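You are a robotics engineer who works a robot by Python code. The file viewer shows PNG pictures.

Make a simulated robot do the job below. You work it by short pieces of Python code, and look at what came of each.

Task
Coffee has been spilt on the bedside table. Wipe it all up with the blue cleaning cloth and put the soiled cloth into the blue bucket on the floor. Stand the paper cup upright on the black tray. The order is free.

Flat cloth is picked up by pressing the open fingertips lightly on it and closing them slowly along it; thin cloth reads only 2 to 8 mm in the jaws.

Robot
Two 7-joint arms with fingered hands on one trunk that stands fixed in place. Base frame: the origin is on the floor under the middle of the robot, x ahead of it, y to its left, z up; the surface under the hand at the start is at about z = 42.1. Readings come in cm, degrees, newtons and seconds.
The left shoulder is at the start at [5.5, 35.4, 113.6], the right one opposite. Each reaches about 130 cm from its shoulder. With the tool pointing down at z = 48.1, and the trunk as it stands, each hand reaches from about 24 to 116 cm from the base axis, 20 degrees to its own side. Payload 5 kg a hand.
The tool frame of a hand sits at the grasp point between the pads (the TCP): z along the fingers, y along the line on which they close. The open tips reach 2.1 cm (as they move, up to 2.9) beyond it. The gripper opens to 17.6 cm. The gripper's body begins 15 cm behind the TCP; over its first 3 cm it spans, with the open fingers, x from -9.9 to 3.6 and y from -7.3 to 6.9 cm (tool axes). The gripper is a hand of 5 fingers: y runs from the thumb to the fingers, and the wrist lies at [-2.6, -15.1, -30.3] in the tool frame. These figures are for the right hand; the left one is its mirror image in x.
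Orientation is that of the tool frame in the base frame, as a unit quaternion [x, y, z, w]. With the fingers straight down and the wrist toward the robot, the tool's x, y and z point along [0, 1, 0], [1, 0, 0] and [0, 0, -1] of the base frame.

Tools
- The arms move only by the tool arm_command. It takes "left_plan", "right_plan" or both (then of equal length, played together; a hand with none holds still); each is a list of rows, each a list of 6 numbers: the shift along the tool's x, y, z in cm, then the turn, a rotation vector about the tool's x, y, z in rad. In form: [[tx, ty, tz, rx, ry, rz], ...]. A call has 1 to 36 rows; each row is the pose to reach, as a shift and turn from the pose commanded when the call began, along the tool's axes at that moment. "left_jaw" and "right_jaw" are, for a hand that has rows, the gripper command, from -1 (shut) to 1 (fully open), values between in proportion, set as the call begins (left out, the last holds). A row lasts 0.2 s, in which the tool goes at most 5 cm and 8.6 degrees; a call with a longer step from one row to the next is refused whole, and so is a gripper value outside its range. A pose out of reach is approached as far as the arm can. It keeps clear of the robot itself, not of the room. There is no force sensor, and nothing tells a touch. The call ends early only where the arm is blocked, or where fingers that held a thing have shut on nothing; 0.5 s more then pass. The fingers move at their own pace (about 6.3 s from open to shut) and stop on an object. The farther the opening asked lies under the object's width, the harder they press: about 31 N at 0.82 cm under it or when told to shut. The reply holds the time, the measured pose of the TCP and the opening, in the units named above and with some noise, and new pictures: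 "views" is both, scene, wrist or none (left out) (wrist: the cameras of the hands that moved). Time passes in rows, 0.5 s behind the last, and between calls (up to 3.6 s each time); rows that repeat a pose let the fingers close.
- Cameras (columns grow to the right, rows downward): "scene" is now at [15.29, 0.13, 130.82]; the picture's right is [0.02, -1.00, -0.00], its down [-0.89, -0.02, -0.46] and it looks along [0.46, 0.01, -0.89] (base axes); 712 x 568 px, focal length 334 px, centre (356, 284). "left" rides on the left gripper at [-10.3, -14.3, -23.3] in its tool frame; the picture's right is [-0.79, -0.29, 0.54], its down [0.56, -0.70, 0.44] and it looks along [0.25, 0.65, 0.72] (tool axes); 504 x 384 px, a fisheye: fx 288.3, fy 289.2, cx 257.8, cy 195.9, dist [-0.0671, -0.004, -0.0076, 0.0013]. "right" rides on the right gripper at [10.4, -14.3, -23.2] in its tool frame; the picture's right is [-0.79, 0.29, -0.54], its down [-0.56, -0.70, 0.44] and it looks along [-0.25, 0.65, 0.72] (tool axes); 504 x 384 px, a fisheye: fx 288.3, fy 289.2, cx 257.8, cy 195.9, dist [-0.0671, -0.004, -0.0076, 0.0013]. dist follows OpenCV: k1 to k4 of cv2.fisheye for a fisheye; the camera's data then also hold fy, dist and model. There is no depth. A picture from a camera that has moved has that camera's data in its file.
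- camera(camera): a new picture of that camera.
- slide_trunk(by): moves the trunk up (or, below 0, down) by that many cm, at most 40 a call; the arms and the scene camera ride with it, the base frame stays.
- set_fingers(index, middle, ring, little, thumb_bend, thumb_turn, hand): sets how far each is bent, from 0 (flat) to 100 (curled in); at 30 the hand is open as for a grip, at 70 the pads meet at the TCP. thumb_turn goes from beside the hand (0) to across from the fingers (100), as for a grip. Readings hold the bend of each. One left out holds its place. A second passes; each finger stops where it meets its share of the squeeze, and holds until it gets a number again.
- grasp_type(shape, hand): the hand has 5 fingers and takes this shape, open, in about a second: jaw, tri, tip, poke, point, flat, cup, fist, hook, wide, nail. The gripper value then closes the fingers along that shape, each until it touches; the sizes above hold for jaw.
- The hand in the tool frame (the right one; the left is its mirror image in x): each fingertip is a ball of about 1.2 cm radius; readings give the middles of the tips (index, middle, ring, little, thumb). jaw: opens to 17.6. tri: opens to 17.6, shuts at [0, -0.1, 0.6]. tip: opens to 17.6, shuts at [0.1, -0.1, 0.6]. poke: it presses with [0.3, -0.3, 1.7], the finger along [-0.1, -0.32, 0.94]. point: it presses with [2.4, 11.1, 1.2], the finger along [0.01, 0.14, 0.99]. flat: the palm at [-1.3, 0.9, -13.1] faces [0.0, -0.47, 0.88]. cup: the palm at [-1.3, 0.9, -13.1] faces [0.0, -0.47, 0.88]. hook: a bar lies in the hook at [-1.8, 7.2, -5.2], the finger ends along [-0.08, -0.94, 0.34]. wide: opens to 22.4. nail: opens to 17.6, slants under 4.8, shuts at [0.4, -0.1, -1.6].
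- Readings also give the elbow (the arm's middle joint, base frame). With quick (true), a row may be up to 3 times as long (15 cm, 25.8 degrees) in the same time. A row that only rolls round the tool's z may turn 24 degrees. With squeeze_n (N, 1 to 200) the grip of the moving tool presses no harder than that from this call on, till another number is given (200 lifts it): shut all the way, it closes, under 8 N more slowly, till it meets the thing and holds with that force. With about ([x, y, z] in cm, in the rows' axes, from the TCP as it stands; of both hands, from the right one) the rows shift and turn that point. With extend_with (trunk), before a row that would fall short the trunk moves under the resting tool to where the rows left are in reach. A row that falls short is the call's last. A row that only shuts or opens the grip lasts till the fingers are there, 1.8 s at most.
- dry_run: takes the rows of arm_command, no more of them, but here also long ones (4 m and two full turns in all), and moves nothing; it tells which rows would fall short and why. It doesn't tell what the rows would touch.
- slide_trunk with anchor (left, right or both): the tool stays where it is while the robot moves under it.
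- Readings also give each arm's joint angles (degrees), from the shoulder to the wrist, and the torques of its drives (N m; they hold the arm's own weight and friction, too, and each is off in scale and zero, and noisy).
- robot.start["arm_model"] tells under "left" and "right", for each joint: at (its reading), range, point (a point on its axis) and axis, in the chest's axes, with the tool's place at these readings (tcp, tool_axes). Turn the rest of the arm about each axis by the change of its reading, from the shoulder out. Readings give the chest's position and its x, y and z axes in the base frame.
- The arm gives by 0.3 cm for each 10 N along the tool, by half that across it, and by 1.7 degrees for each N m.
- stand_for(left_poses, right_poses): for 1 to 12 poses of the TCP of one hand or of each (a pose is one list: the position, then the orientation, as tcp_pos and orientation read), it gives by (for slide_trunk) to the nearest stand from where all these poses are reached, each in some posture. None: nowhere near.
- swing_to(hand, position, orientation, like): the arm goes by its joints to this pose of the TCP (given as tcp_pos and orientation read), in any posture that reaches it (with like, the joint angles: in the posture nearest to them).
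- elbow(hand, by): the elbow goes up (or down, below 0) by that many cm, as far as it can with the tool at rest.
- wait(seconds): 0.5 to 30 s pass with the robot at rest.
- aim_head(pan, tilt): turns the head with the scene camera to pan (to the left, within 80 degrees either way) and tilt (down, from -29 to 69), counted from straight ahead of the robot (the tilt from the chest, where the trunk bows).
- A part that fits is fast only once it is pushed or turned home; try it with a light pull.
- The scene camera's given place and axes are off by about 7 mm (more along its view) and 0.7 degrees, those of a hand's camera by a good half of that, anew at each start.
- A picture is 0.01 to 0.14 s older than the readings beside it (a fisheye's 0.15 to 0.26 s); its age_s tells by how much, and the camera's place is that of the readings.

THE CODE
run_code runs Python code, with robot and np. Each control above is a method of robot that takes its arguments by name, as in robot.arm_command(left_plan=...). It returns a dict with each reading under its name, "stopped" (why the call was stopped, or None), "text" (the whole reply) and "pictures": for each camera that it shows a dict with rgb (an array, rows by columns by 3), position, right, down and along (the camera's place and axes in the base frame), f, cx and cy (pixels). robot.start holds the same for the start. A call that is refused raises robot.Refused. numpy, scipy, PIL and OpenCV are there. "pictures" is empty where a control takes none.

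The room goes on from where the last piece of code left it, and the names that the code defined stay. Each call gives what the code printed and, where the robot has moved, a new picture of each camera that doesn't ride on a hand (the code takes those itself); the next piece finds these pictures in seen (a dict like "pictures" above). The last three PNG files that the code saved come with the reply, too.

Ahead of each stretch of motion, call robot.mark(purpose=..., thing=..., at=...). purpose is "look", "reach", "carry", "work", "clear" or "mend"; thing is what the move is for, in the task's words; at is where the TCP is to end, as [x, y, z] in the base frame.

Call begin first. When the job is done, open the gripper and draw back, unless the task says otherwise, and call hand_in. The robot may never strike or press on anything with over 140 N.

Request:
begin()

```text
The code runs in /workdir/runs/start0.
time: 0.0
left_tcp_pos: [73.54, 20.59, 72.0]
left_orientation: [0.708, 0.707, -0.001, 0.0]
left_grip_width: 17.54
left_shape: jaw
left_bend: [30.0, 30.0, 30.0, 30.0, 30.0, 97.0]
left_fingertips: [[-1.03, 10.05, 0.58], [1.91, 10.02, 0.7], [4.77, 10.13, 0.0], [7.5, 9.72, -3.16], [-0.06, -10.06, 0.42]]
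left_joint angles: [38.2, 17.9, -29.6, 120.7, 12.0, -104.8, 35.5]
left_joint torques: [51.83, -1.54, 15.45, 21.38, -2.94, 4.07, 0.04]
left_elbow: [32.37, 48.77, 73.54]
right_tcp_pos: [66.99, -34.87, 71.62]
right_orientation: [0.707, 0.707, 0.0, 0.0]
right_grip_width: 17.57
right_shape: jaw
right_bend: [30.0, 30.0, 30.0, 30.0, 30.0, 97.0]
right_fingertips: [[1.12, 9.95, 0.59], [-1.92, 10.03, 0.7], [-4.8, 10.15, 0.02], [-7.48, 9.74, -3.14], [0.03, -10.15, 0.37]]
right_joint angles: [43.2, 53.9, -41.6, 131.4, -144.9, 87.9, -124.1]
right_joint torques: [46.98, 18.9, 29.06, 13.74, -4.33, -3.33, 0.0]
right_elbow: [25.66, -74.16, 89.77]
trunk travel left (down, up): [-29.6, 50.5]
chest position: [5.04, 0.06, 113.74]
chest axes: [[0.9884, -0.0002, -0.1518], [0.0002, 1.0, 0.0], [0.1518, 0.0, 0.9884]]
head pan, tilt: [1.2, 61.6]
at 0 s; pictures: scene
```

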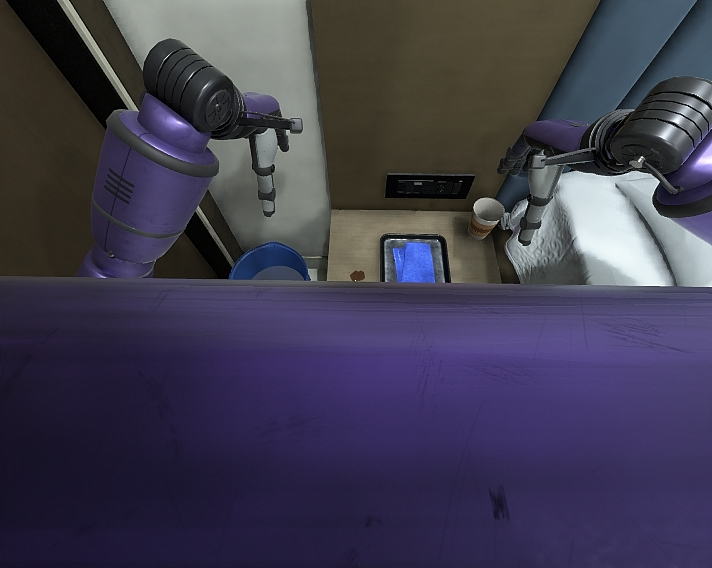

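```python
from PIL import Image
import cv2, json
def save(p,name,s=2):
    im=Image.fromarray(p['rgb']); im=im.resize((im.width*s,im.height*s),Image.LANCZOS); im.save(name)
P={}
for c in ['scene','left','right']:
    r=robot.camera(camera=c); P[c]=r['pictures'][c]
    print(c,{k:v for k,v in P[c].items() if k!='rgb'})
save(P['left'],'l.png');save(P['right'],'r.png')
Image.fromarray(P['scene']['rgb'][150:300,200:560]).resize((1440,600),Image.LANCZOS).save('s.png')
print(robot.start['arm_model'])
print(robot.start.keys())
```

```text
scene {'position': array([1.5290e+01, 1.3000e-01, 1.3082e+02]), 'right': array([ 2.000e-02, -9.998e-01, -3.000e-04]), 'down': array([-0.886 , -0.0176, -0.4634]), 'along': array([ 0.4633,  0.0095, -0.8861]), 'f': 334.2, 'cx': 356.0, 'cy': 284.0, 'age_s': 0.133}
left {'position': array([59.21, 10.16, 95.43]), 'right': array([-0.2871, -0.7912, -0.54  ]), 'down': array([-0.7031,  0.5569, -0.4421]), 'along': array([ 0.6505,  0.2528, -0.7162]), 'f': 288.3, 'cx': 257.8, 'cy': 195.9, 'fy': 289.2, 'dist': array([-0.0671, -0.004 , -0.0076,  0.0013]), 'model': 'fisheye', 'age_s': 0.181}
right {'position': array([ 52.62, -24.42,  94.9 ]), 'right': array([ 0.2878, -0.791 ,  0.5398]), 'down': array([-0.7023, -0.5576, -0.4426]), 'along': array([ 0.651 , -0.2517, -0.7161]), 'f': 288.3, 'cx': 257.8, 'cy': 195.9, 'fy': 289.2, 'dist': array([-0.0671, -0.004 , -0.0076,  0.0013]), 'model': 'fisheye', 'age_s': 0.22}
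{'left': {'at': [38.18, 17.89, -29.62, 120.74, 11.97, -104.81, 35.51], 'range': [[-66.0, 170.0], [-23.0, 147.0], [-147.0, 147.0], [2.0, 144.0], [-164.0, 164.0], [-115.0, 115.0], [-172.0, 172.0]], 'point': [[0.38, 26.84, -0.13], [0.38, 35.41, -0.13], [9.35, 40.01, -11.21], [33.11, 49.02, -35.48], [41.71, 40.83, -25.99], [52.88, 23.24, -2.59], [56.87, 23.24, -6.38]], 'axis': [[0.0, -1.0, 0.0], [0.7771, 0.0, 0.6293], [-0.5989, -0.3071, 0.7396], [-0.216, -0.8273, -0.5185], [-0.3566, 0.5612, -0.7469], [-0.3999, -0.8142, -0.4209], [-0.7251, 0.0002, 0.6886]], 'slides': [False, False, False, False, False, False, False], 'tcp': [72.74, 20.61, -29.96], 'tool_axes': [[-0.0001, 1.0, -0.0004], [0.9863, 0.0001, 0.1647], [0.1647, -0.0003, -0.9863]]}, 'right': {'at': [43.23, 53.92, -41.58, 131.4, -144.85, 87.88, -124.08], 'range': [[-66.0, 170.0], [-23.0, 147.0], [-147.0, 147.0], [2.0, 144.0], [-164.0, 164.0], [-115.0, 115.0], [-172.0, 172.0]], 'point': [[0.38, -26.84, -0.13], [0.38, -35.41, -0.13], [6.51, -47.51, -6.47], [24.16, -74.32, -20.77], [33.59, -63.39, -15.99], [46.5, -37.46, -4.06], [50.49, -37.46, -7.85]], 'axis': [[0.0, -1.0, 0.0], [-0.7188, 0.0, -0.6953], [0.4095, -0.8082, -0.4233], [0.0568, -0.4405, 0.8959], [0.4122, 0.8277, 0.3808], [-0.5699, 0.5604, -0.601], [0.7256, -0.0001, -0.6881]], 'slides': [False, False, False, False, False, False, False], 'tcp': [66.37, -34.84, -31.42], 'tool_axes': [[0.0001, 1.0, 0.0], [0.9862, -0.0001, 0.1653], [0.1653, 0.0, -0.9862]]}}
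dict_keys(['stopped', 'text', 'time', 'left_tcp_pos', 'left_orientation', 'left_grip_width', 'left_shape', 'left_bend', 'left_fingertips', 'left_joint angles', 'left_joint torques', 'left_elbow', 'right_tcp_pos', 'right_orientation', 'right_grip_width', 'right_shape', 'right_bend', 'right_fingertips', 'right_joint angles', 'right_joint torques', 'right_elbow', 'trunk travel left (down, up)', 'chest position', 'chest axes', 'head pan, tilt', 'pictures', 'arm_model'])
at 0 s; pictures: l.png, r.png, s.png
```

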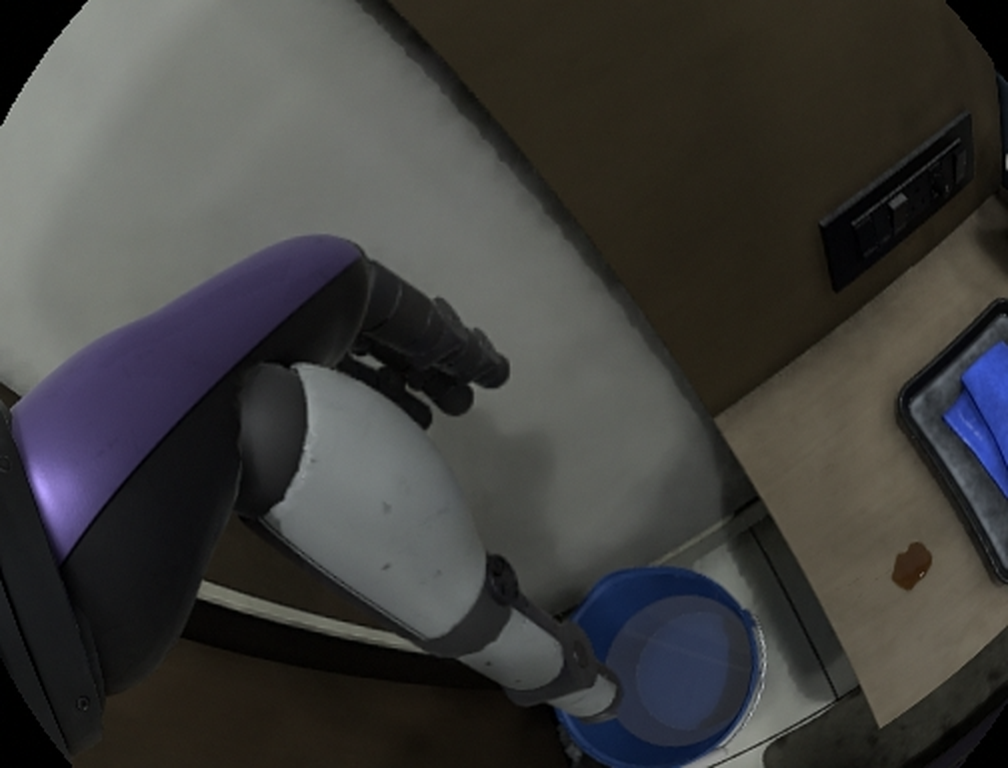

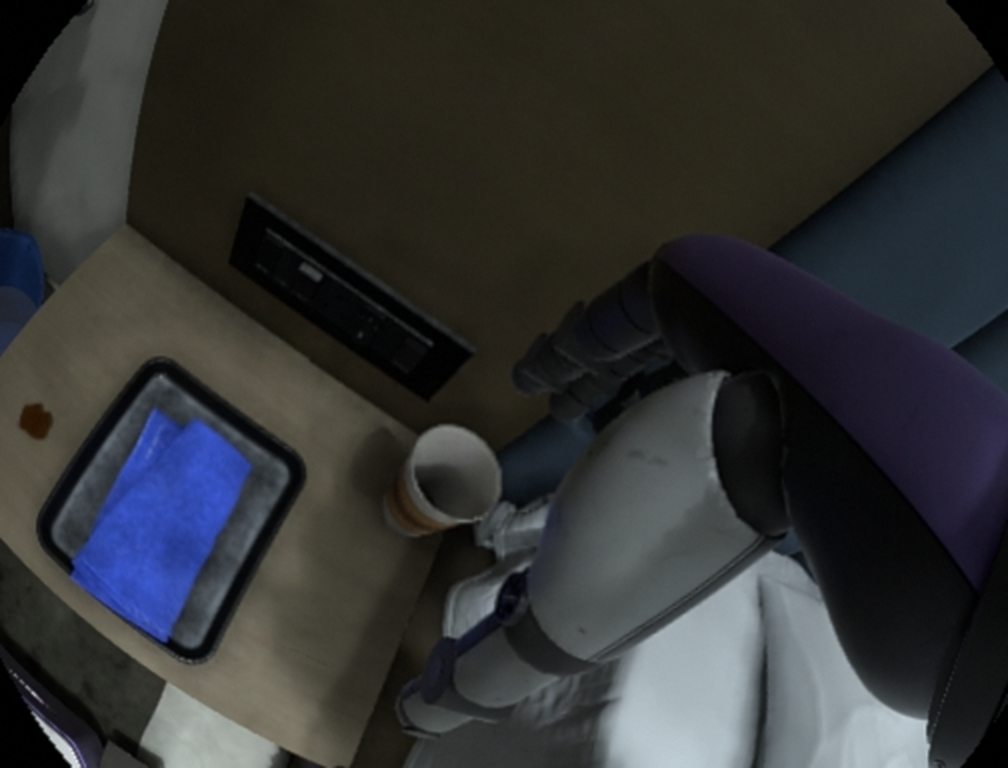

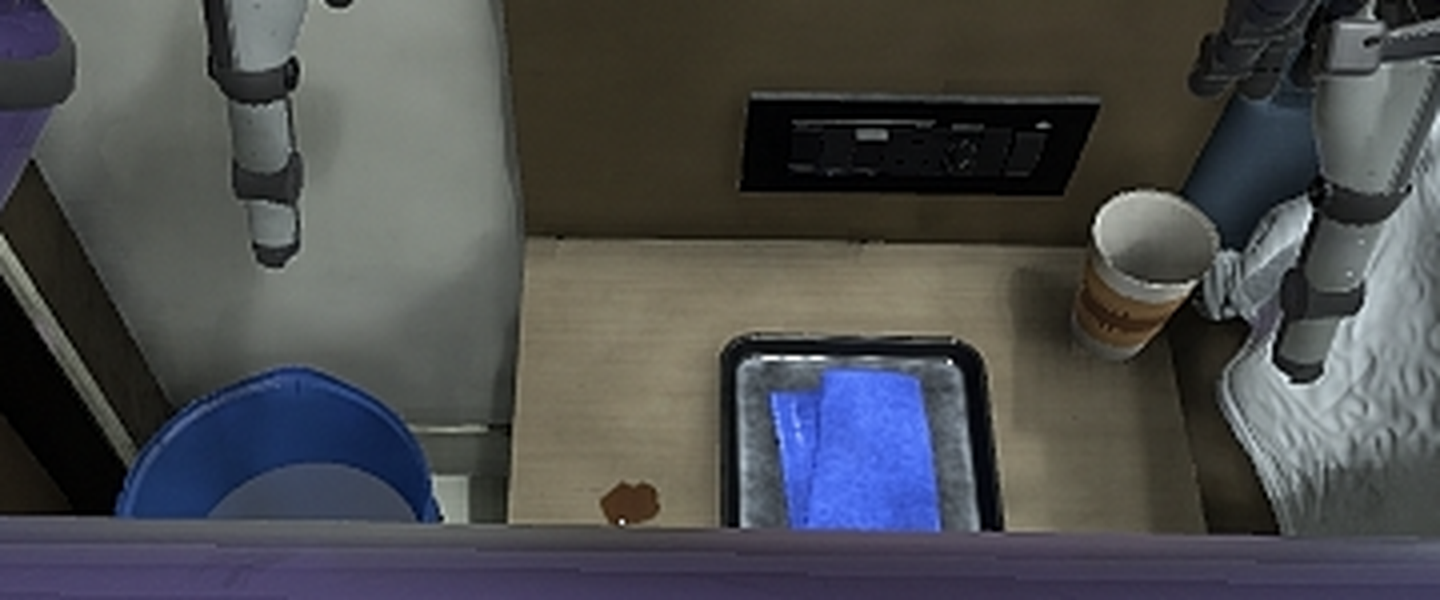

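```python
from scipy.spatial.transform import Rotation as Rot
def ray(p,u,v):
    if p.get('model')=='fisheye':
        K=np.array([[p['f'],0,p['cx']],[0,p['fy'],p['cy']],[0,0,1.]])
        x,y=cv2.fisheye.undistortPoints(np.array([[[u,v]]],float),K,np.array(p['dist'],float))[0,0]
    else:
        x,y=(u-p['cx'])/p['f'],(v-p['cy'])/p['f']
    d=x*np.array(p['right'])+y*np.array(p['down'])+np.array(p['along'])
    return np.array(p['position'],float),d/np.linalg.norm(d)
def onz(p,u,v,z):
    o,d=ray(p,u,v); return o+d*(z-o[2])/d[2]
def tri(*obs):
    A=np.zeros((3,3));b=np.zeros(3);R=[]
    for p,u,v in obs:
        o,d=ray(p,u,v);M=np.eye(3)-np.outer(d,d);A+=M;b+=M@o;R.append((o,M))
    X=np.linalg.solve(A,b)
    return X.round(2),[round(float(np.linalg.norm(M@(X-o))),2) for o,M in R]
def proj(p,X):
    X=np.asarray(X,float); D=X-np.array(p['position'])
    x=D@np.array(p['right']);y=D@np.array(p['down']);z=D@np.array(p['along'])
    if p.get('model')=='fisheye':
        r=np.hypot(x,y);th=np.arctan2(r,z);k=p['dist']
        td=th*(1+k[0]*th**2+k[1]*th**4+k[2]*th**6+k[3]*th**8)
        return np.stack([p['cx']+p['f']*td*x/(r+1e-9),p['cy']+p['fy']*td*y/(r+1e-9)],-1)
    return np.stack([p['cx']+p['f']*x/z,p['cy']+p['f']*y/z],-1)
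def ortho(p,z,xr=(45,95),yr=(-45,15),s=16,grid=5,gain=1.0):
    xs=np.arange(xr[1],xr[0],-1/s);ys=np.arange(yr[1],yr[0],-1/s)
    X,Y=np.meshgrid(xs,ys,indexing='ij');uv=proj(p,np.stack([X,Y,np.full_like(X,z)],-1)).astype(np.float32)
    im=cv2.remap(p['rgb'],uv[...,0],uv[...,1],cv2.INTER_CUBIC)
    im=np.clip(im*gain,0,255).astype(np.uint8)
    if grid:
        for x in range(int(np.ceil(xr[0]/grid)*grid),int(xr[1])+1,grid):
            r=int((xr[1]-x)*s)
            for y in range(int(np.ceil(yr[0]/grid)*grid),int(yr[1])+1,grid):
                c=int((yr[1]-y)*s); cv2.drawMarker(im,(c,r),(255,255,0),cv2.MARKER_CROSS,6,1)
                cv2.putText(im,str(y),(c+2,12),0,0.4,(255,255,0),1)
            cv2.putText(im,str(x),(2,r-2),0,0.4,(255,255,0),1)
    return im
S,L,R_=P['scene'],P['left'],P['right']
def sc(u,v): return (200+(u+.5)/4-.5,150+(v+.5)/4-.5)
def h(u,v): return ((u+.5)/2-.5,(v+.5)/2-.5)
print('spill',tri((S,*sc(630,502)),(L,*h(912,565)),(R_,*h(36,420))))
print('back left',tri((S,*sc(526,237)),(L,*h(716,417)),(R_,*h(127,225))))
print('cloth c',tri((S,*sc(770,393)),(L,*h(944,416)),(R_,*h(155,408))))
print('cloth c2',tri((S,*sc(920,377)),(R_,*h(252,463))))
print('panel bl',tri((S,*sc(738,191)),(L,*h(836,292)),(R_,*h(229,262))))
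print('panel tl',tri((S,*sc(750,94)),(L,*h(820,222)),(R_,*h(249,194))))
print('panel br',tri((S,*sc(1064,196)),(L,*h(973,178)),(R_,*h(428,401))))
print('panel tr',tri((S,*sc(1101,98)),(L,*h(970,113)),(R_,*h(475,351))))
print('cup top',tri((S,*sc(1155,238)),(R_,*h(455,474))))
for n,p in P.items(): Image.fromarray(ortho(p,42.1,gain=1.4)).save('o_%s.png'%n)
```

```text
spill (array([62.86,  0.65, 43.83]), [0.8, 0.47, 1.22])
back left (array([87.56,  9.56, 43.46]), [1.24, 0.25, 1.48])
cloth c (array([71.95, -9.73, 44.93]), [0.83, 0.47, 1.2])
cloth c2 (array([ 71.13, -20.78,  49.13]), [0.69, 0.69])
panel bl (array([87.02, -7.17, 50.21]), [1.02, 0.3, 1.27])
panel tl (array([87.33, -7.18, 59.75]), [1.14, 0.29, 1.36])
panel br (array([ 87.45, -32.39,  49.74]), [1.06, 0.33, 1.17])
panel tr (array([ 87.62, -32.31,  59.39]), [1.29, 0.23, 1.14])
cup top (array([ 72.73, -33.34,  63.18]), [0.59, 0.59])
at 0 s; pictures: o_scene.png, o_left.png, o_right.png
```

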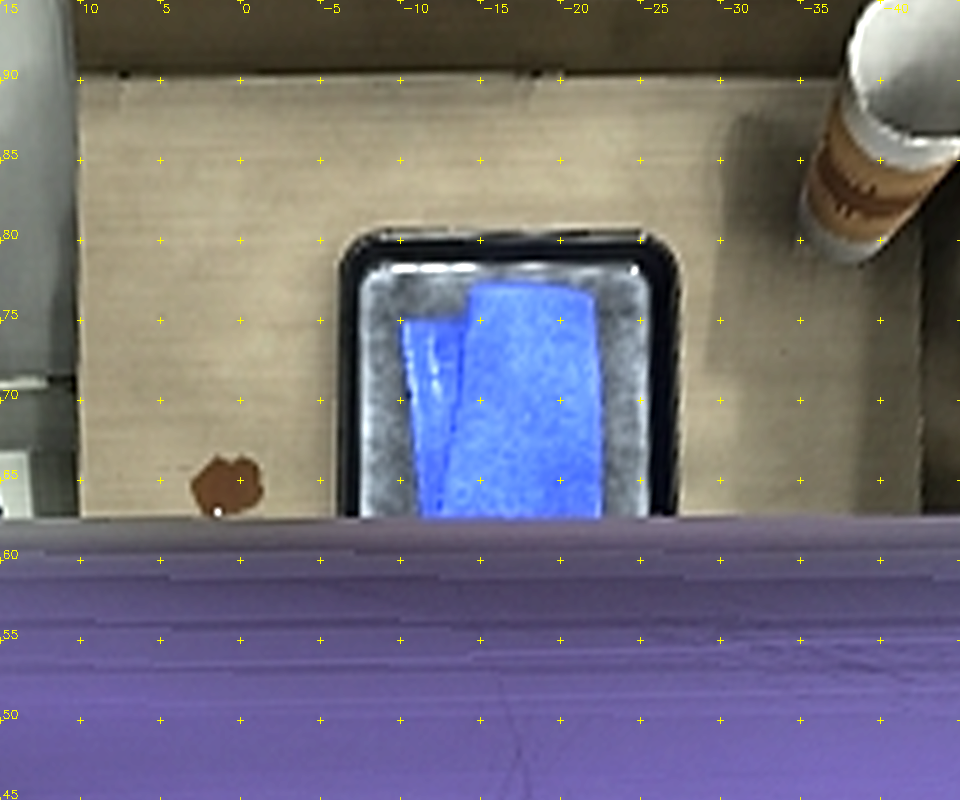

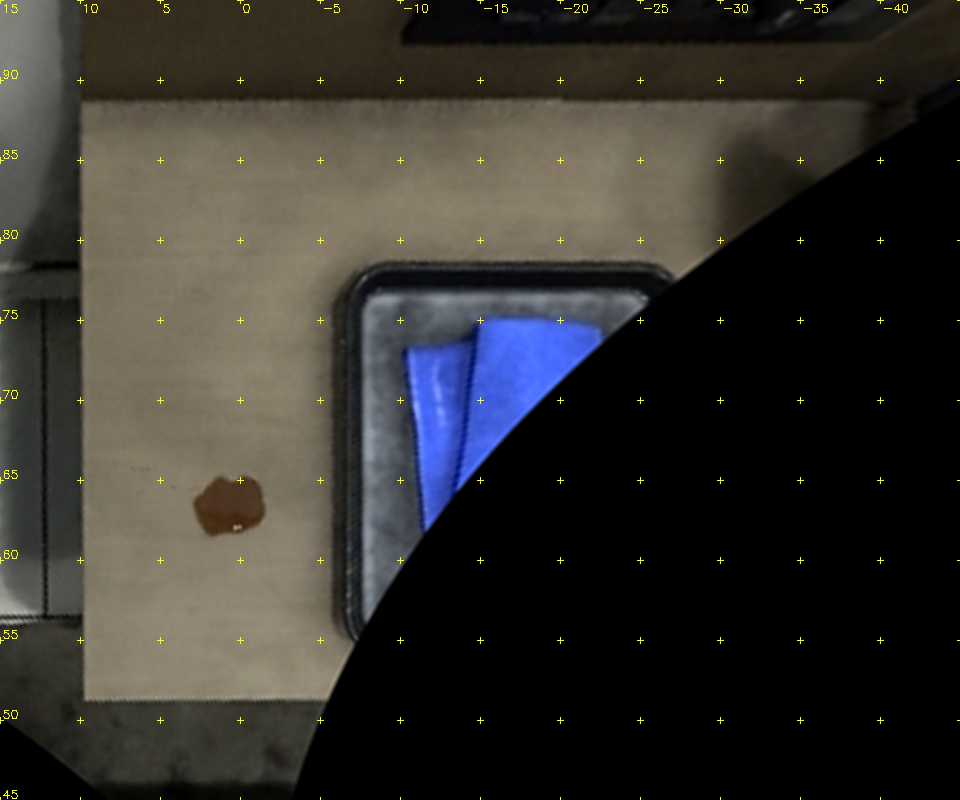

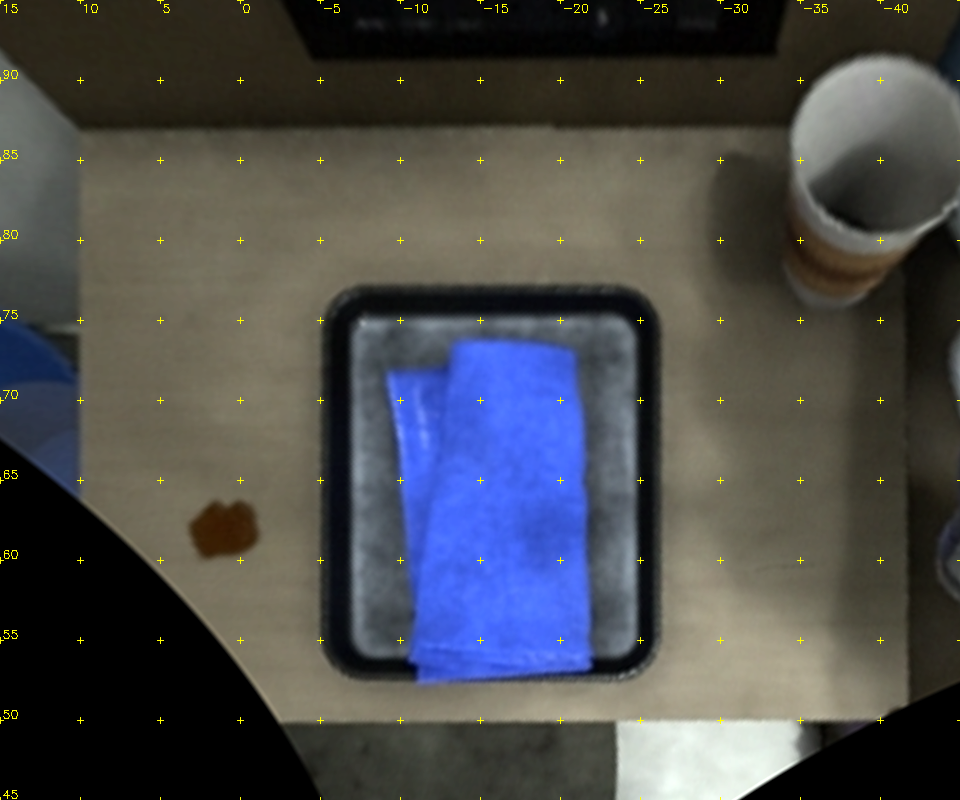

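```python
def shot(c,n=6):
    ps=[robot.camera(camera=c)['pictures'][c] for _ in range(n)]
    p=dict(ps[-1]); p['rgb']=np.mean([q['rgb'] for q in ps],0).round().astype(np.uint8)
    for k in ['position','right','down','along']: p[k]=np.mean([q[k] for q in ps],0)
    return p
def crop(p,box,name,s=4,gamma=1.0):
    u0,v0,u1,v1=box
    a=(255*(p['rgb'][v0:v1,u0:u1]/255.)**gamma).astype(np.uint8)
    Image.fromarray(a).resize(((u1-u0)*s,(v1-v0)*s),Image.BICUBIC).save(name)
    return lambda u,v:(u0+(u+.5)/s-.5,v0+(v+.5)/s-.5)
S0,L0,R0=shot('scene'),shot('left'),shot('right')
cr=crop(R0,(0,160,320,384),'a.png',4,0.7)
cs=crop(S0,(440,130,600,290),'b.png',6,0.7)
cl=crop(L0,(250,240,450,384),'c.png',6,0.7)
r=robot.camera(camera='scene'); print(r['text'])
```

```text
taken
at 0 s; pictures: a.png, b.png, c.png
```

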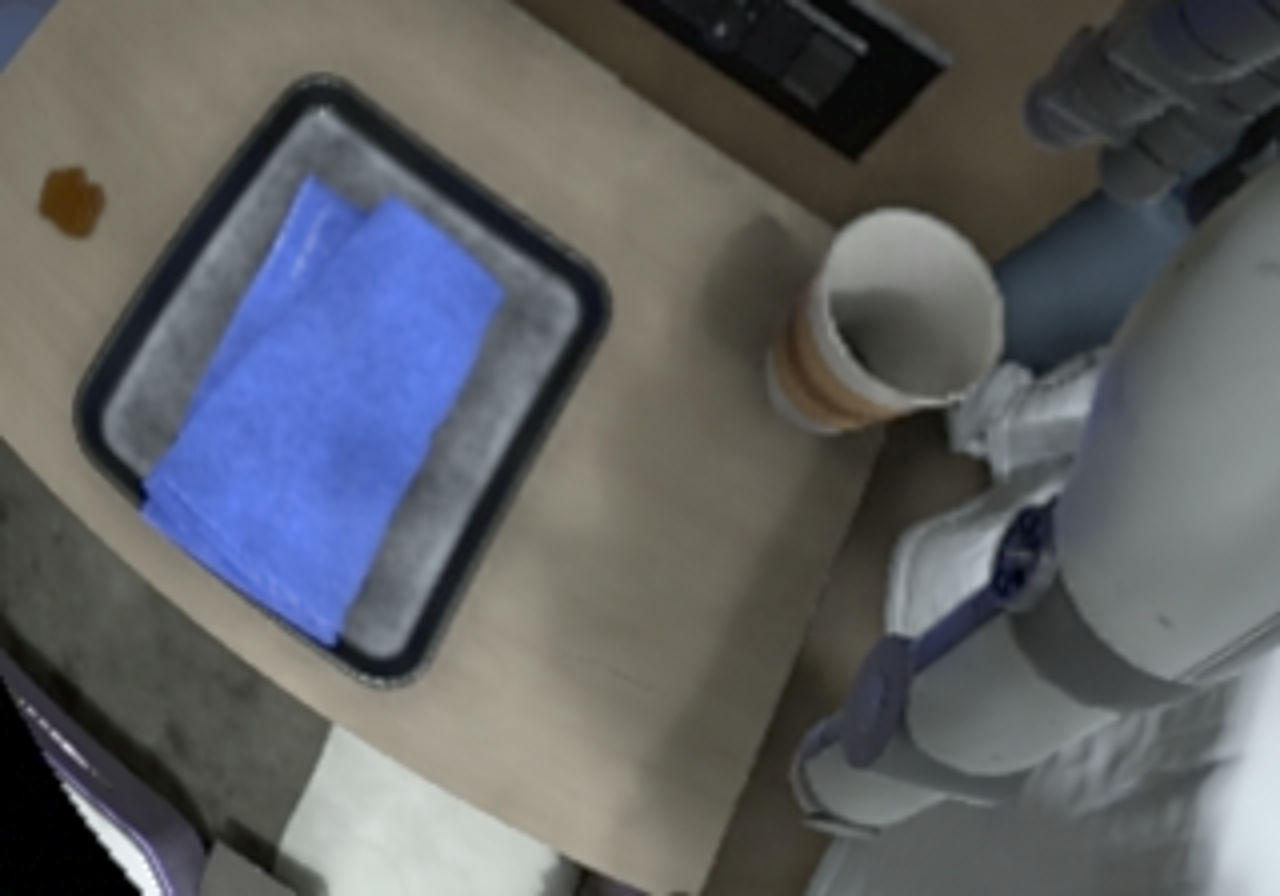

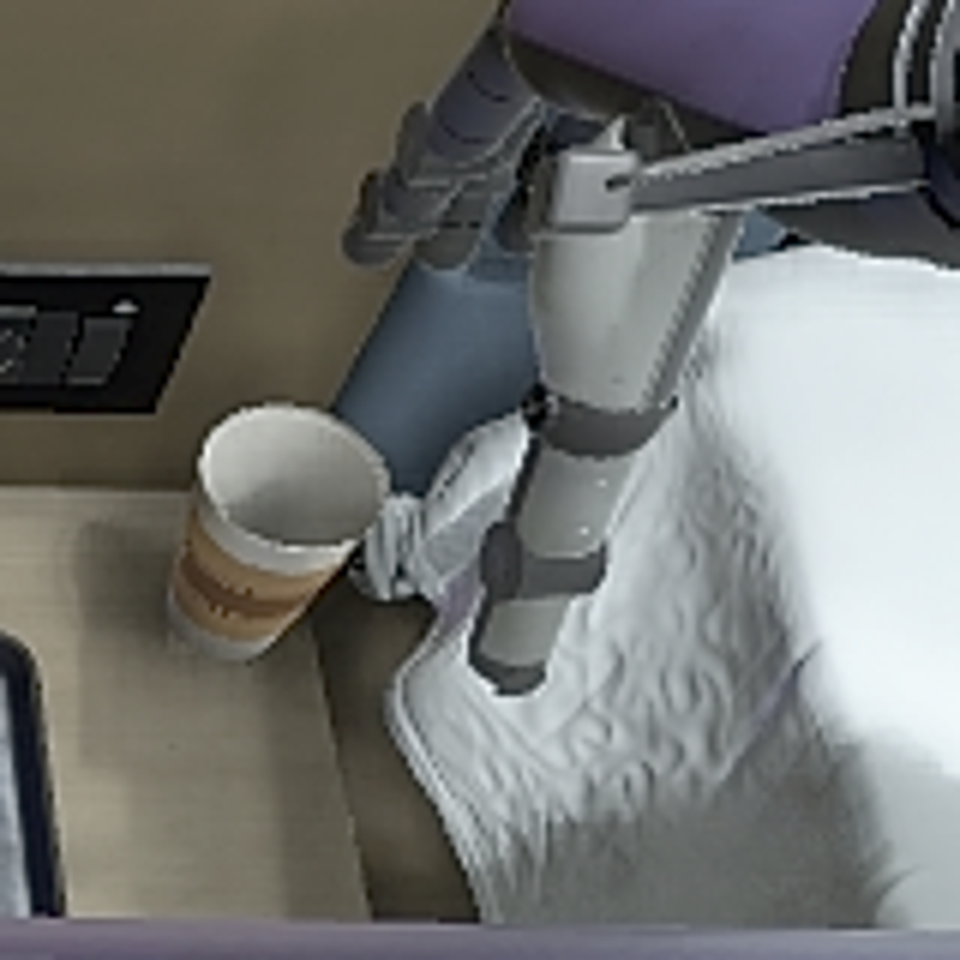

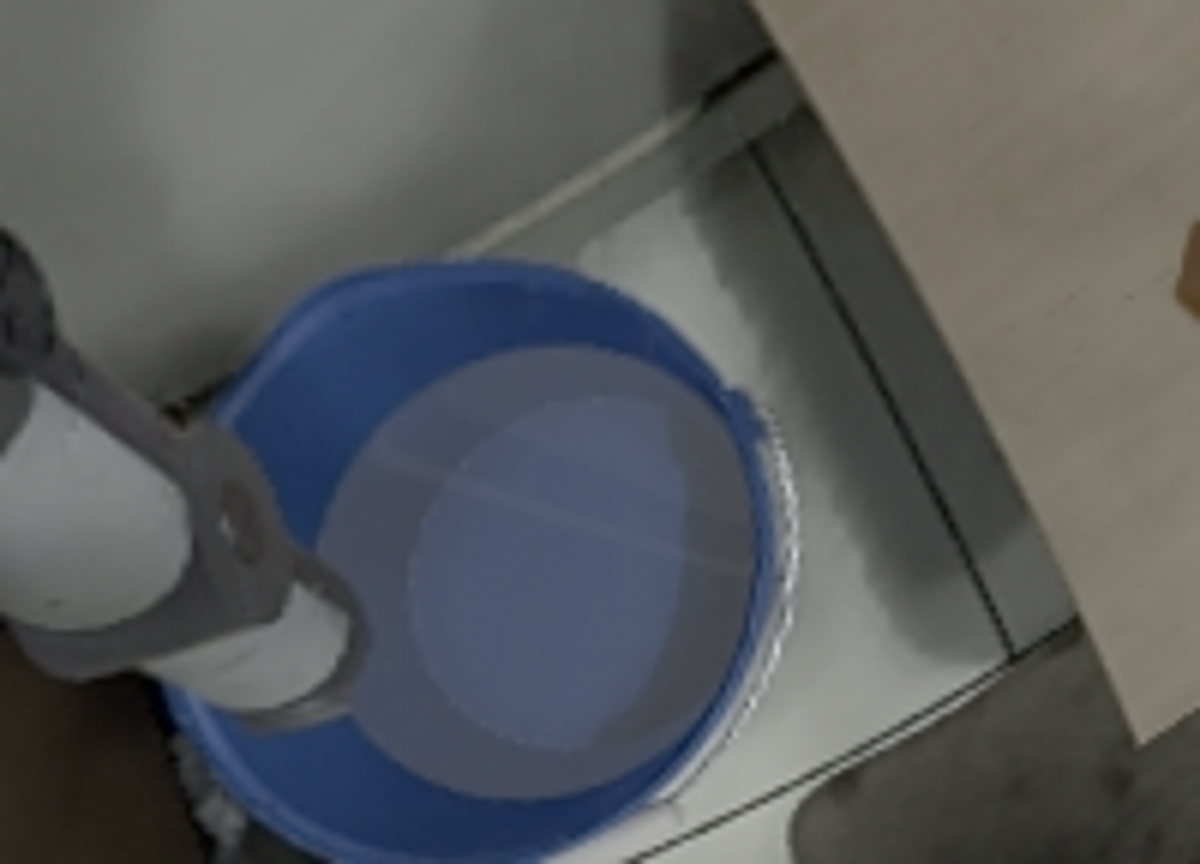

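```python
from scipy.optimize import least_squares
for p,c in ((S0,'scene'),(L0,'left'),(R0,'right')): p['cam']=c
def corr(p,c):
    q=dict(p);M=np.stack([p['right'],p['down'],p['along']],1)
    q['position']=np.array(p['position'])+M@c[:3]
    M2=M@Rot.from_rotvec(np.radians(c[3:])).as_matrix()
    q['right'],q['down'],q['along']=M2.T
    return q
st=robot.start
def tipw(r,hand,i): return np.array(r[hand+'_tcp_pos'])+Rot.from_quat(r[hand+'_orientation']).apply(r[hand+'_fingertips'][i])
pts={
'spill':[(S0,*sc(630,502)),(L0,*h(912,565)),(R0,*cr(71,202))],
'bl':[(S0,*sc(526,237)),(L0,*h(716,417)),(R0,*h(127,225))],
'c1':[(S0,*sc(770,393)),(L0,*h(944,416)),(R0,*cr(311,175))],
'c2':[(S0,*sc(920,377)),(R0,*cr(505,290))],
'c3':[(S0,*sc(824,370)),(L0,*h(961,377)),(R0,*cr(388,197))],
'pbl':[(S0,*sc(738,191)),(L0,*h(836,292)),(R0,*h(229,262))],
'ptl':[(S0,*sc(750,94)),(L0,*h(820,222)),(R0,*h(249,194))],
'pbr':[(S0,*cs(157,414)),(L0,*h(973,178)),(R0,*cr(857,162))],
'ptr':[(S0,*sc(1101,98)),(L0,*h(970,113)),(R0,*h(475,351))],
'spout':[(S0,*sc(297,365)),(L0,*cl(325,281))],
}
known=[(tipw(st,'right',0),S0,cs(366,243),1.2),(tipw(st,'right',0),R0,cr(1062,108),3),(tipw(st,'right',4),S0,cs(508,657),1.5),(tipw(st,'right',4),R0,cr(845,783),4),
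(tipw(st,'left',4),S0,sc(275,243),1.5),(tipw(st,'left',4),L0,h(596,695),4),(tipw(st,'left',0),L0,h(491,370),3)]
cams=['scene','left','right']
def BA(pts,known,zpri):
    names=list(pts);x0=np.r_[np.zeros(18),np.concatenate([tri(*pts[n])[0] for n in names]),42.1]
    def f(x):
        C={c:x[6*i:6*i+6] for i,c in enumerate(cams)};res=[]
        res+=list(C['scene']/np.array([.5,.5,.9,.5,.5,.5]))
        for c in cams[1:]: res+=list(C[c]/np.array([.3,.3,.5,.3,.3,.3]))
        for i,n in enumerate(names):
            X=x[18+3*i:21+3*i]
            for p,u,v in pts[n]: res+=list((proj(corr(p,C[p['cam']]),X)-[u,v])/0.6)
            if n in zpri: res.append((X[2]-x[-1])/0.08)
        res.append((x[-1]-42.1)/0.7)
        for X,p,uv,s in known: res+=list((proj(corr(p,C[p['cam']]),X)-uv)/s)
        return np.array(res)
    o=least_squares(f,x0);x=o.x
    print('cost',o.cost,'table z',x[-1],np.sqrt(np.linalg.inv(o.jac.T@o.jac)[-1,-1]))
    for i,n in enumerate(names): print(n,x[18+3*i:21+3*i].round(2))
    return {c:x[6*i:6*i+6] for i,c in enumerate(cams)}
CAL=BA(pts,known,['spill','bl']);print({k:v.round(2) for k,v in CAL.items()})
Sc,Lc,Rc=[corr(p,CAL[p['cam']]) for p in (S0,L0,R0)]
def fitcircle(obs,x0):
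    def f(x): return [np.hypot(*(onz(p,u,v,x[2])[:2]-x[:2]))-x[3] for p,u,v in obs]
    o=least_squares(f,x0);return o.x.round(2),np.round(o.fun,2)
print('cup rim',fitcircle([(Rc,*cr(*a)) for a in [(890,208),(955,232),(1001,320),(975,385),(920,403),(860,372),(823,300),(835,238)]]+[(Sc,*cs(*a)) for a in [(270,403),(345,425),(391,488),(360,538),(300,553),(230,524),(198,465),(220,418)]],[79,-37,53,4.4]))
print('bucket rim',fitcircle([(Lc,*cl(*a)) for a in [(560,268),(660,322),(765,480),(768,620),(690,760),(560,855),(290,860),(180,735),(215,415)]]+[(Sc,*sc(*a)) for a in [(120,500),(150,440),(200,402),(380,402),(415,445),(435,500)]],[65,35,25,14]))
print('bed',tri((Sc,*cs(390,600)),(Rc,*cr(955,452))),tri((Sc,*cs(392,690)),(Rc,*cr(895,545))),tri((Sc,*cs(405,492)),(Rc,*cr(1010,362))))
print('table corners',onz(Lc,*cl(1140,745),42.1),onz(Rc,*cr(700,893),42.1),onz(Rc,*cr(885,435),42.1))
```

```text
cost 13.42790066107195 table z 42.13989550169031 0.48348735928078357
spill [63.19  0.68 42.16]
bl [88.33  9.57 42.12]
c1 [72.52 -9.96 43.44]
c2 [ 73.49 -21.41  44.33]
c3 [ 74.02 -14.05  44.1 ]
pbl [87.81 -7.45 48.92]
ptl [88.03 -7.45 58.75]
pbr [ 87.99 -32.97  48.72]
ptr [ 87.91 -32.79  58.68]
spout [85.55 31.95 26.97]
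{'scene': array([ 0.04,  0.25,  0.62, -0.52,  0.03,  0.11]), 'left': array([-0.02,  0.15,  0.  , -0.07,  0.13,  0.03]), 'right': array([ 0.57, -0.26,  0.42,  0.22,  0.32,  0.48])}
cup rim (array([ 79.87, -37.28,  53.34,   4.56]), array([ 0.  , -0.06, -0.1 , -0.05,  0.09, -0.03, -0.1 , -0.04,  0.07,
       -0.05,  0.12, -0.05,  0.08, -0.  , -0.02,  0.13]))
bucket rim (array([70.62, 32.29, 26.4 , 13.95]), array([ 0.16, -0.12, -0.07,  0.04, -0.26, -0.27,  0.56,  0.2 , -0.11,
       -0.31, -0.02, -0.15,  0.16, -0.16,  0.35]))
bed (array([ 78.39, -44.72,  45.56]), [0.06, 0.06]) (array([ 71.52, -42.8 ,  47.47]), [0.06, 0.06]) (array([ 81.67, -44.03,  50.3 ]), [0.25, 0.25])
table corners [51.04120642  9.78271615 42.1       ] [ 52.04999657 -42.04674647  42.1       ] [ 78.93716484 -41.99954638  42.1       ]
at 0 s; pictures: none, as the robot has not moved
```

```python
print([onz(Lc,*cl(*a),0).round(1) for a in [(172,745),(195,820),(215,855),(750,145),(590,240)]])
Image.fromarray(np.hstack([ortho(Lc,0,(20,110),(0,100),7,10,2.0),ortho(Sc,0,(20,110),(0,100),7,10,2.0)])).save('a.png')
Image.fromarray(ortho(Rc,43.2,(48,90),(-45,12),18,5,1.5)).save('b.png')
R0m=Rot.from_matrix(np.array([[0,1,0],[1,0,0],[0,0,-1.]]).T)
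def ori(yaw=0,tx=0,ty=0):
    return Rot.from_euler('z',yaw,degrees=True)*R0m*Rot.from_euler('XY',[tx,ty],degrees=True)
def rows_from(p0,q0,poses):
    return [list(map(float,np.r_[q0.inv().apply(np.array(p)-p0),(q0.inv()*q).as_rotvec()])) for p,q in poses]
CMD={hd:(np.array(st[hd+'_tcp_pos'],float),Rot.from_quat(st[hd+'_orientation'])) for hd in ('left','right')}
for yaw in (0,-30,-60,-90):
    r=robot.dry_run(left_plan=rows_from(*CMD['left'],[([65,-16,52],ori(yaw)),([65,-16,45],ori(yaw)),([65,-16,60],ori(yaw)),([72,1,58],ori(yaw)),([63,1,45],ori(yaw)),([63,1,60],ori(yaw)),([70,32,58],ori(yaw)),([70,32,36],ori(yaw))]))
    print(yaw,r['text'])
print(r.keys())
```

```text
[array([72.4, 60.9,  0. ]), array([67. , 61.2,  0. ]), array([64.3, 60.8,  0. ]), array([89.3, 14.1,  0. ]), array([89.6, 24.8,  0. ])]
0 every row is in reach
left fingertips at the last pose, as now bent (base frame): [[79.9, 31.0, 35.6], [79.9, 34.0, 35.5], [80.0, 36.9, 36.2], [79.7, 39.6, 39.4], [59.8, 32.0, 35.7]]
-30 every row is in reach
left fingertips at the last pose, as now bent (base frame): [[78.0, 26.1, 35.5], [79.5, 28.7, 35.5], [81.0, 31.2, 36.2], [82.1, 33.7, 39.4], [61.1, 37.1, 35.7]]
-60 every row is in reach
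left fingertips at the last pose, as now bent (base frame): [[73.9, 22.9, 35.5], [76.5, 24.4, 35.4], [79.1, 25.7, 36.1], [81.3, 27.3, 39.4], [64.8, 40.8, 35.7]]
-90 every row is in reach
left fingertips at the last pose, as now bent (base frame): [[68.8, 22.1, 35.5], [71.8, 22.1, 35.4], [74.7, 22.0, 36.1], [77.4, 22.3, 39.3], [69.9, 42.2, 35.8]]
dict_keys(['stopped', 'text', 'every row is in reach', 'left fingertips at the last pose, as now bent (base frame)', 'pictures'])
at 0 s; pictures: scene, a.png, b.png
```

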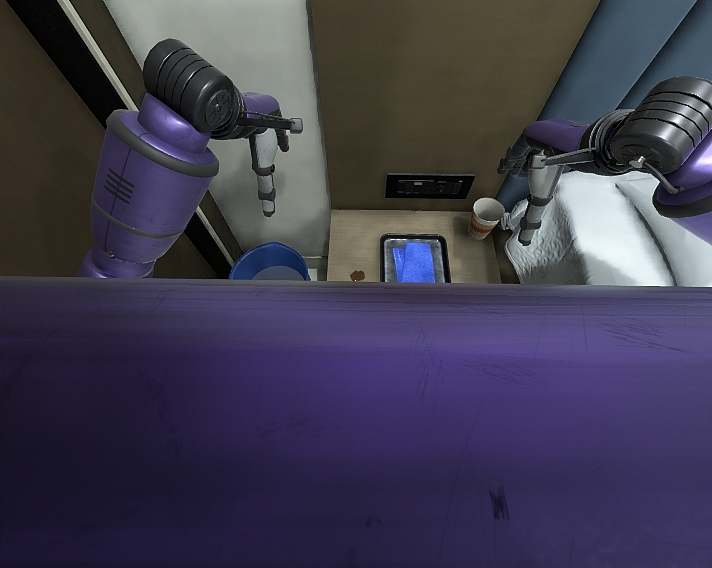

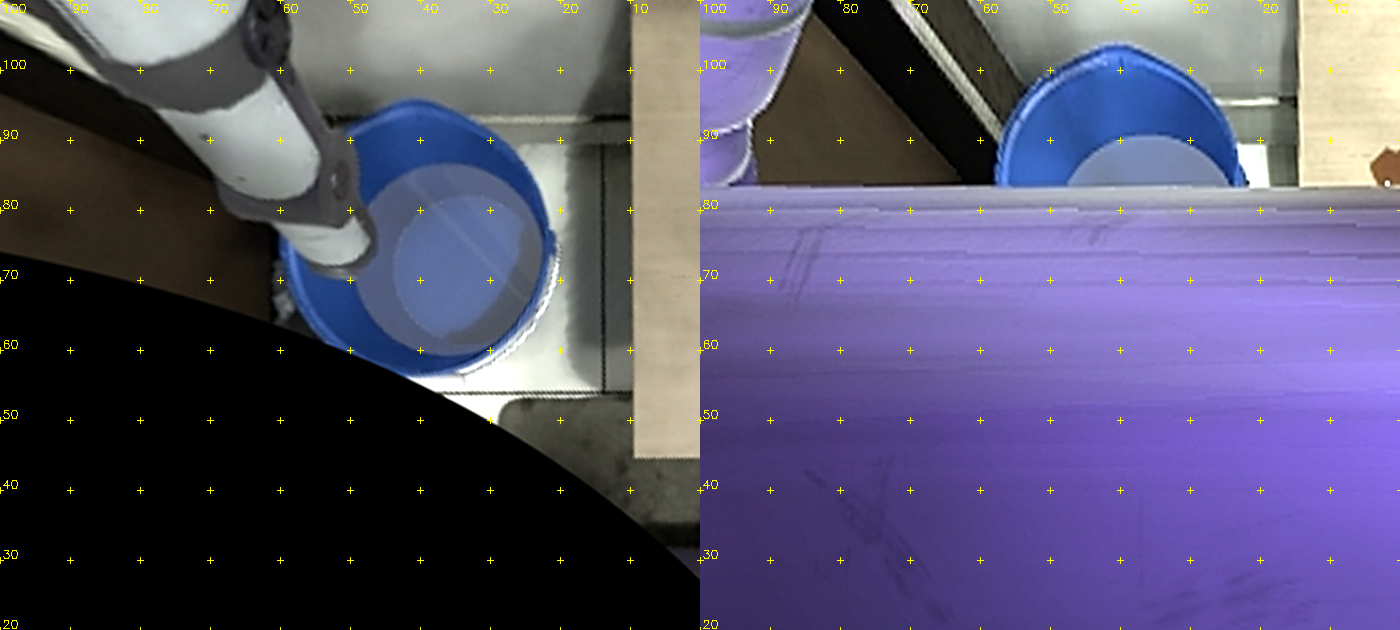

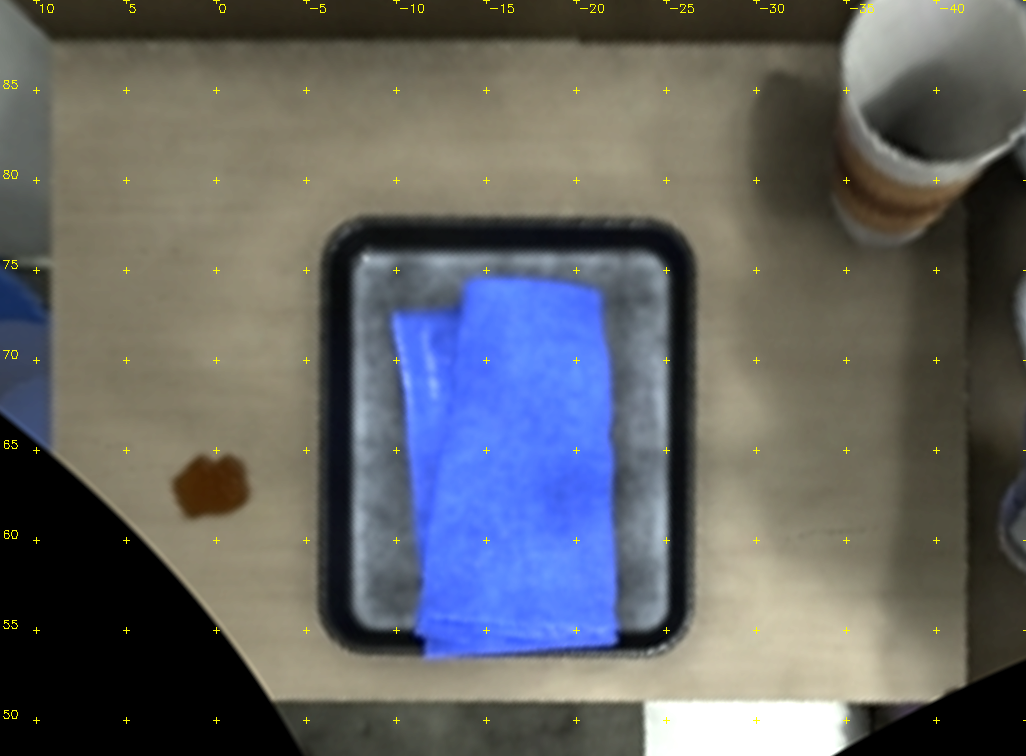

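```python
from scipy.interpolate import PchipInterpolator, CubicSpline
from scipy.spatial.transform import Slerp
LOG=[]
def path(hand,wps,v=3.5,w=6.0,n=None,ease=True):
    p0,q0=CMD[hand];ps=np.array([p0]+[np.array(a,float) for a,b in wps]);qs=[q0]+[b for a,b in wps]
    seg=[max(np.linalg.norm(ps[i+1]-ps[i])/v,np.degrees((qs[i].inv()*qs[i+1]).magnitude())/w,1e-3) for i in range(len(wps))]
    s=np.r_[0,np.cumsum(seg)];f=PchipInterpolator(s,ps);g=Slerp(s,Rot.concatenate(qs))
    if n is None: n=int(np.ceil(s[-1]+(2 if ease else 0)))
    vel=np.ones(n)
    if ease and n>=4: vel[0]=vel[-1]=1/3;vel[1]=vel[-2]=2/3
    t=np.clip(np.cumsum(vel)/vel.sum()*s[-1],0,s[-1])
    return [(f(a),g(a)) for a in t]
def show(r,hand):
    print('t',r['time'],'stopped',r['stopped'],'| tcp',r[hand+'_tcp_pos'],'err',(np.array(r[hand+'_tcp_pos'])-CMD[hand][0]).round(2),'rot err',np.degrees((CMD[hand][1].inv()*Rot.from_quat(r[hand+'_orientation'])).as_rotvec()).round(2),'width',r[hand+'_grip_width'])
    for k in ['fingertips','bend','joint angles','joint torques','elbow']: print('  ',k,np.array(r[hand+'_'+k]).tolist())
def play(hand,poses,jaw=None,dry=False,**kw):
    rows=rows_from(*CMD[hand],poses)
    if dry: return robot.dry_run(**{hand+'_plan':rows})['text']
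    a={hand+'_plan':rows}
    if jaw is not None: a[hand+'_jaw']=float(jaw)
    r=robot.arm_command(**a,**kw);LOG.append(r)
    CMD[hand]=(np.array(poses[-1][0],float),poses[-1][1]);show(r,hand)
    if r['stopped']:
        print(r['text']);CMD[hand]=(np.array(r[hand+'_tcp_pos'],float),Rot.from_quat(r[hand+'_orientation']))
    return r
def jw(cm): return cm/17.6*2-1
def cshot(c,n=5):
    p=shot(c,n);p['cam']=c;q=corr(p,CAL[c]);q['raw']=p;return q
pp=path('left',[([68,-2,57],ori(-2)),([64,-17.8,49],ori(-4))])
t=play('left',pp,dry=True);print(t)
if 'every row' in t:
    robot.mark(purpose='reach',thing='blue cleaning cloth',at=[64,-17.8,46])
    r=play('left',pp,jaw=jw(7.5))
    L1,R1=cshot('left'),cshot('right')
    crop(L1,(0,0,504,384),'l.png',2,0.75);crop(R1,(0,0,504,384),'r.png',2,0.75)
```

```text
every row is in reach
left fingertips at the last pose, as now bent (base frame): [[73.9, -19.5, 48.5], [74.1, -16.5, 48.4], [74.4, -13.7, 49.1], [74.2, -11.0, 52.3], [53.9, -17.1, 48.7]]
t 4.3 stopped None | tcp [63.96, -17.86, 48.96] err [-0.04 -0.06 -0.04] rot err [-0.32  0.01 -0.11] width 7.48
   fingertips [[-0.99, 4.98, 0.76], [1.88, 4.97, 0.68], [4.88, 5.09, -0.08], [7.41, 5.35, -2.09], [0.0, -5.14, 0.48]]
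   bend [53.0, 53.0, 53.0, 53.0, 53.0, 100.0]
   joint angles [41.6, -2.9, -70.4, 89.6, -4.2, -88.7, 67.2]
   joint torques [46.14, -28.47, 14.77, 27.69, -4.53, 1.77, -0.1]
   elbow [34.02, 29.28, 72.92]
at 4 s; pictures: scene, l.png, r.png
```

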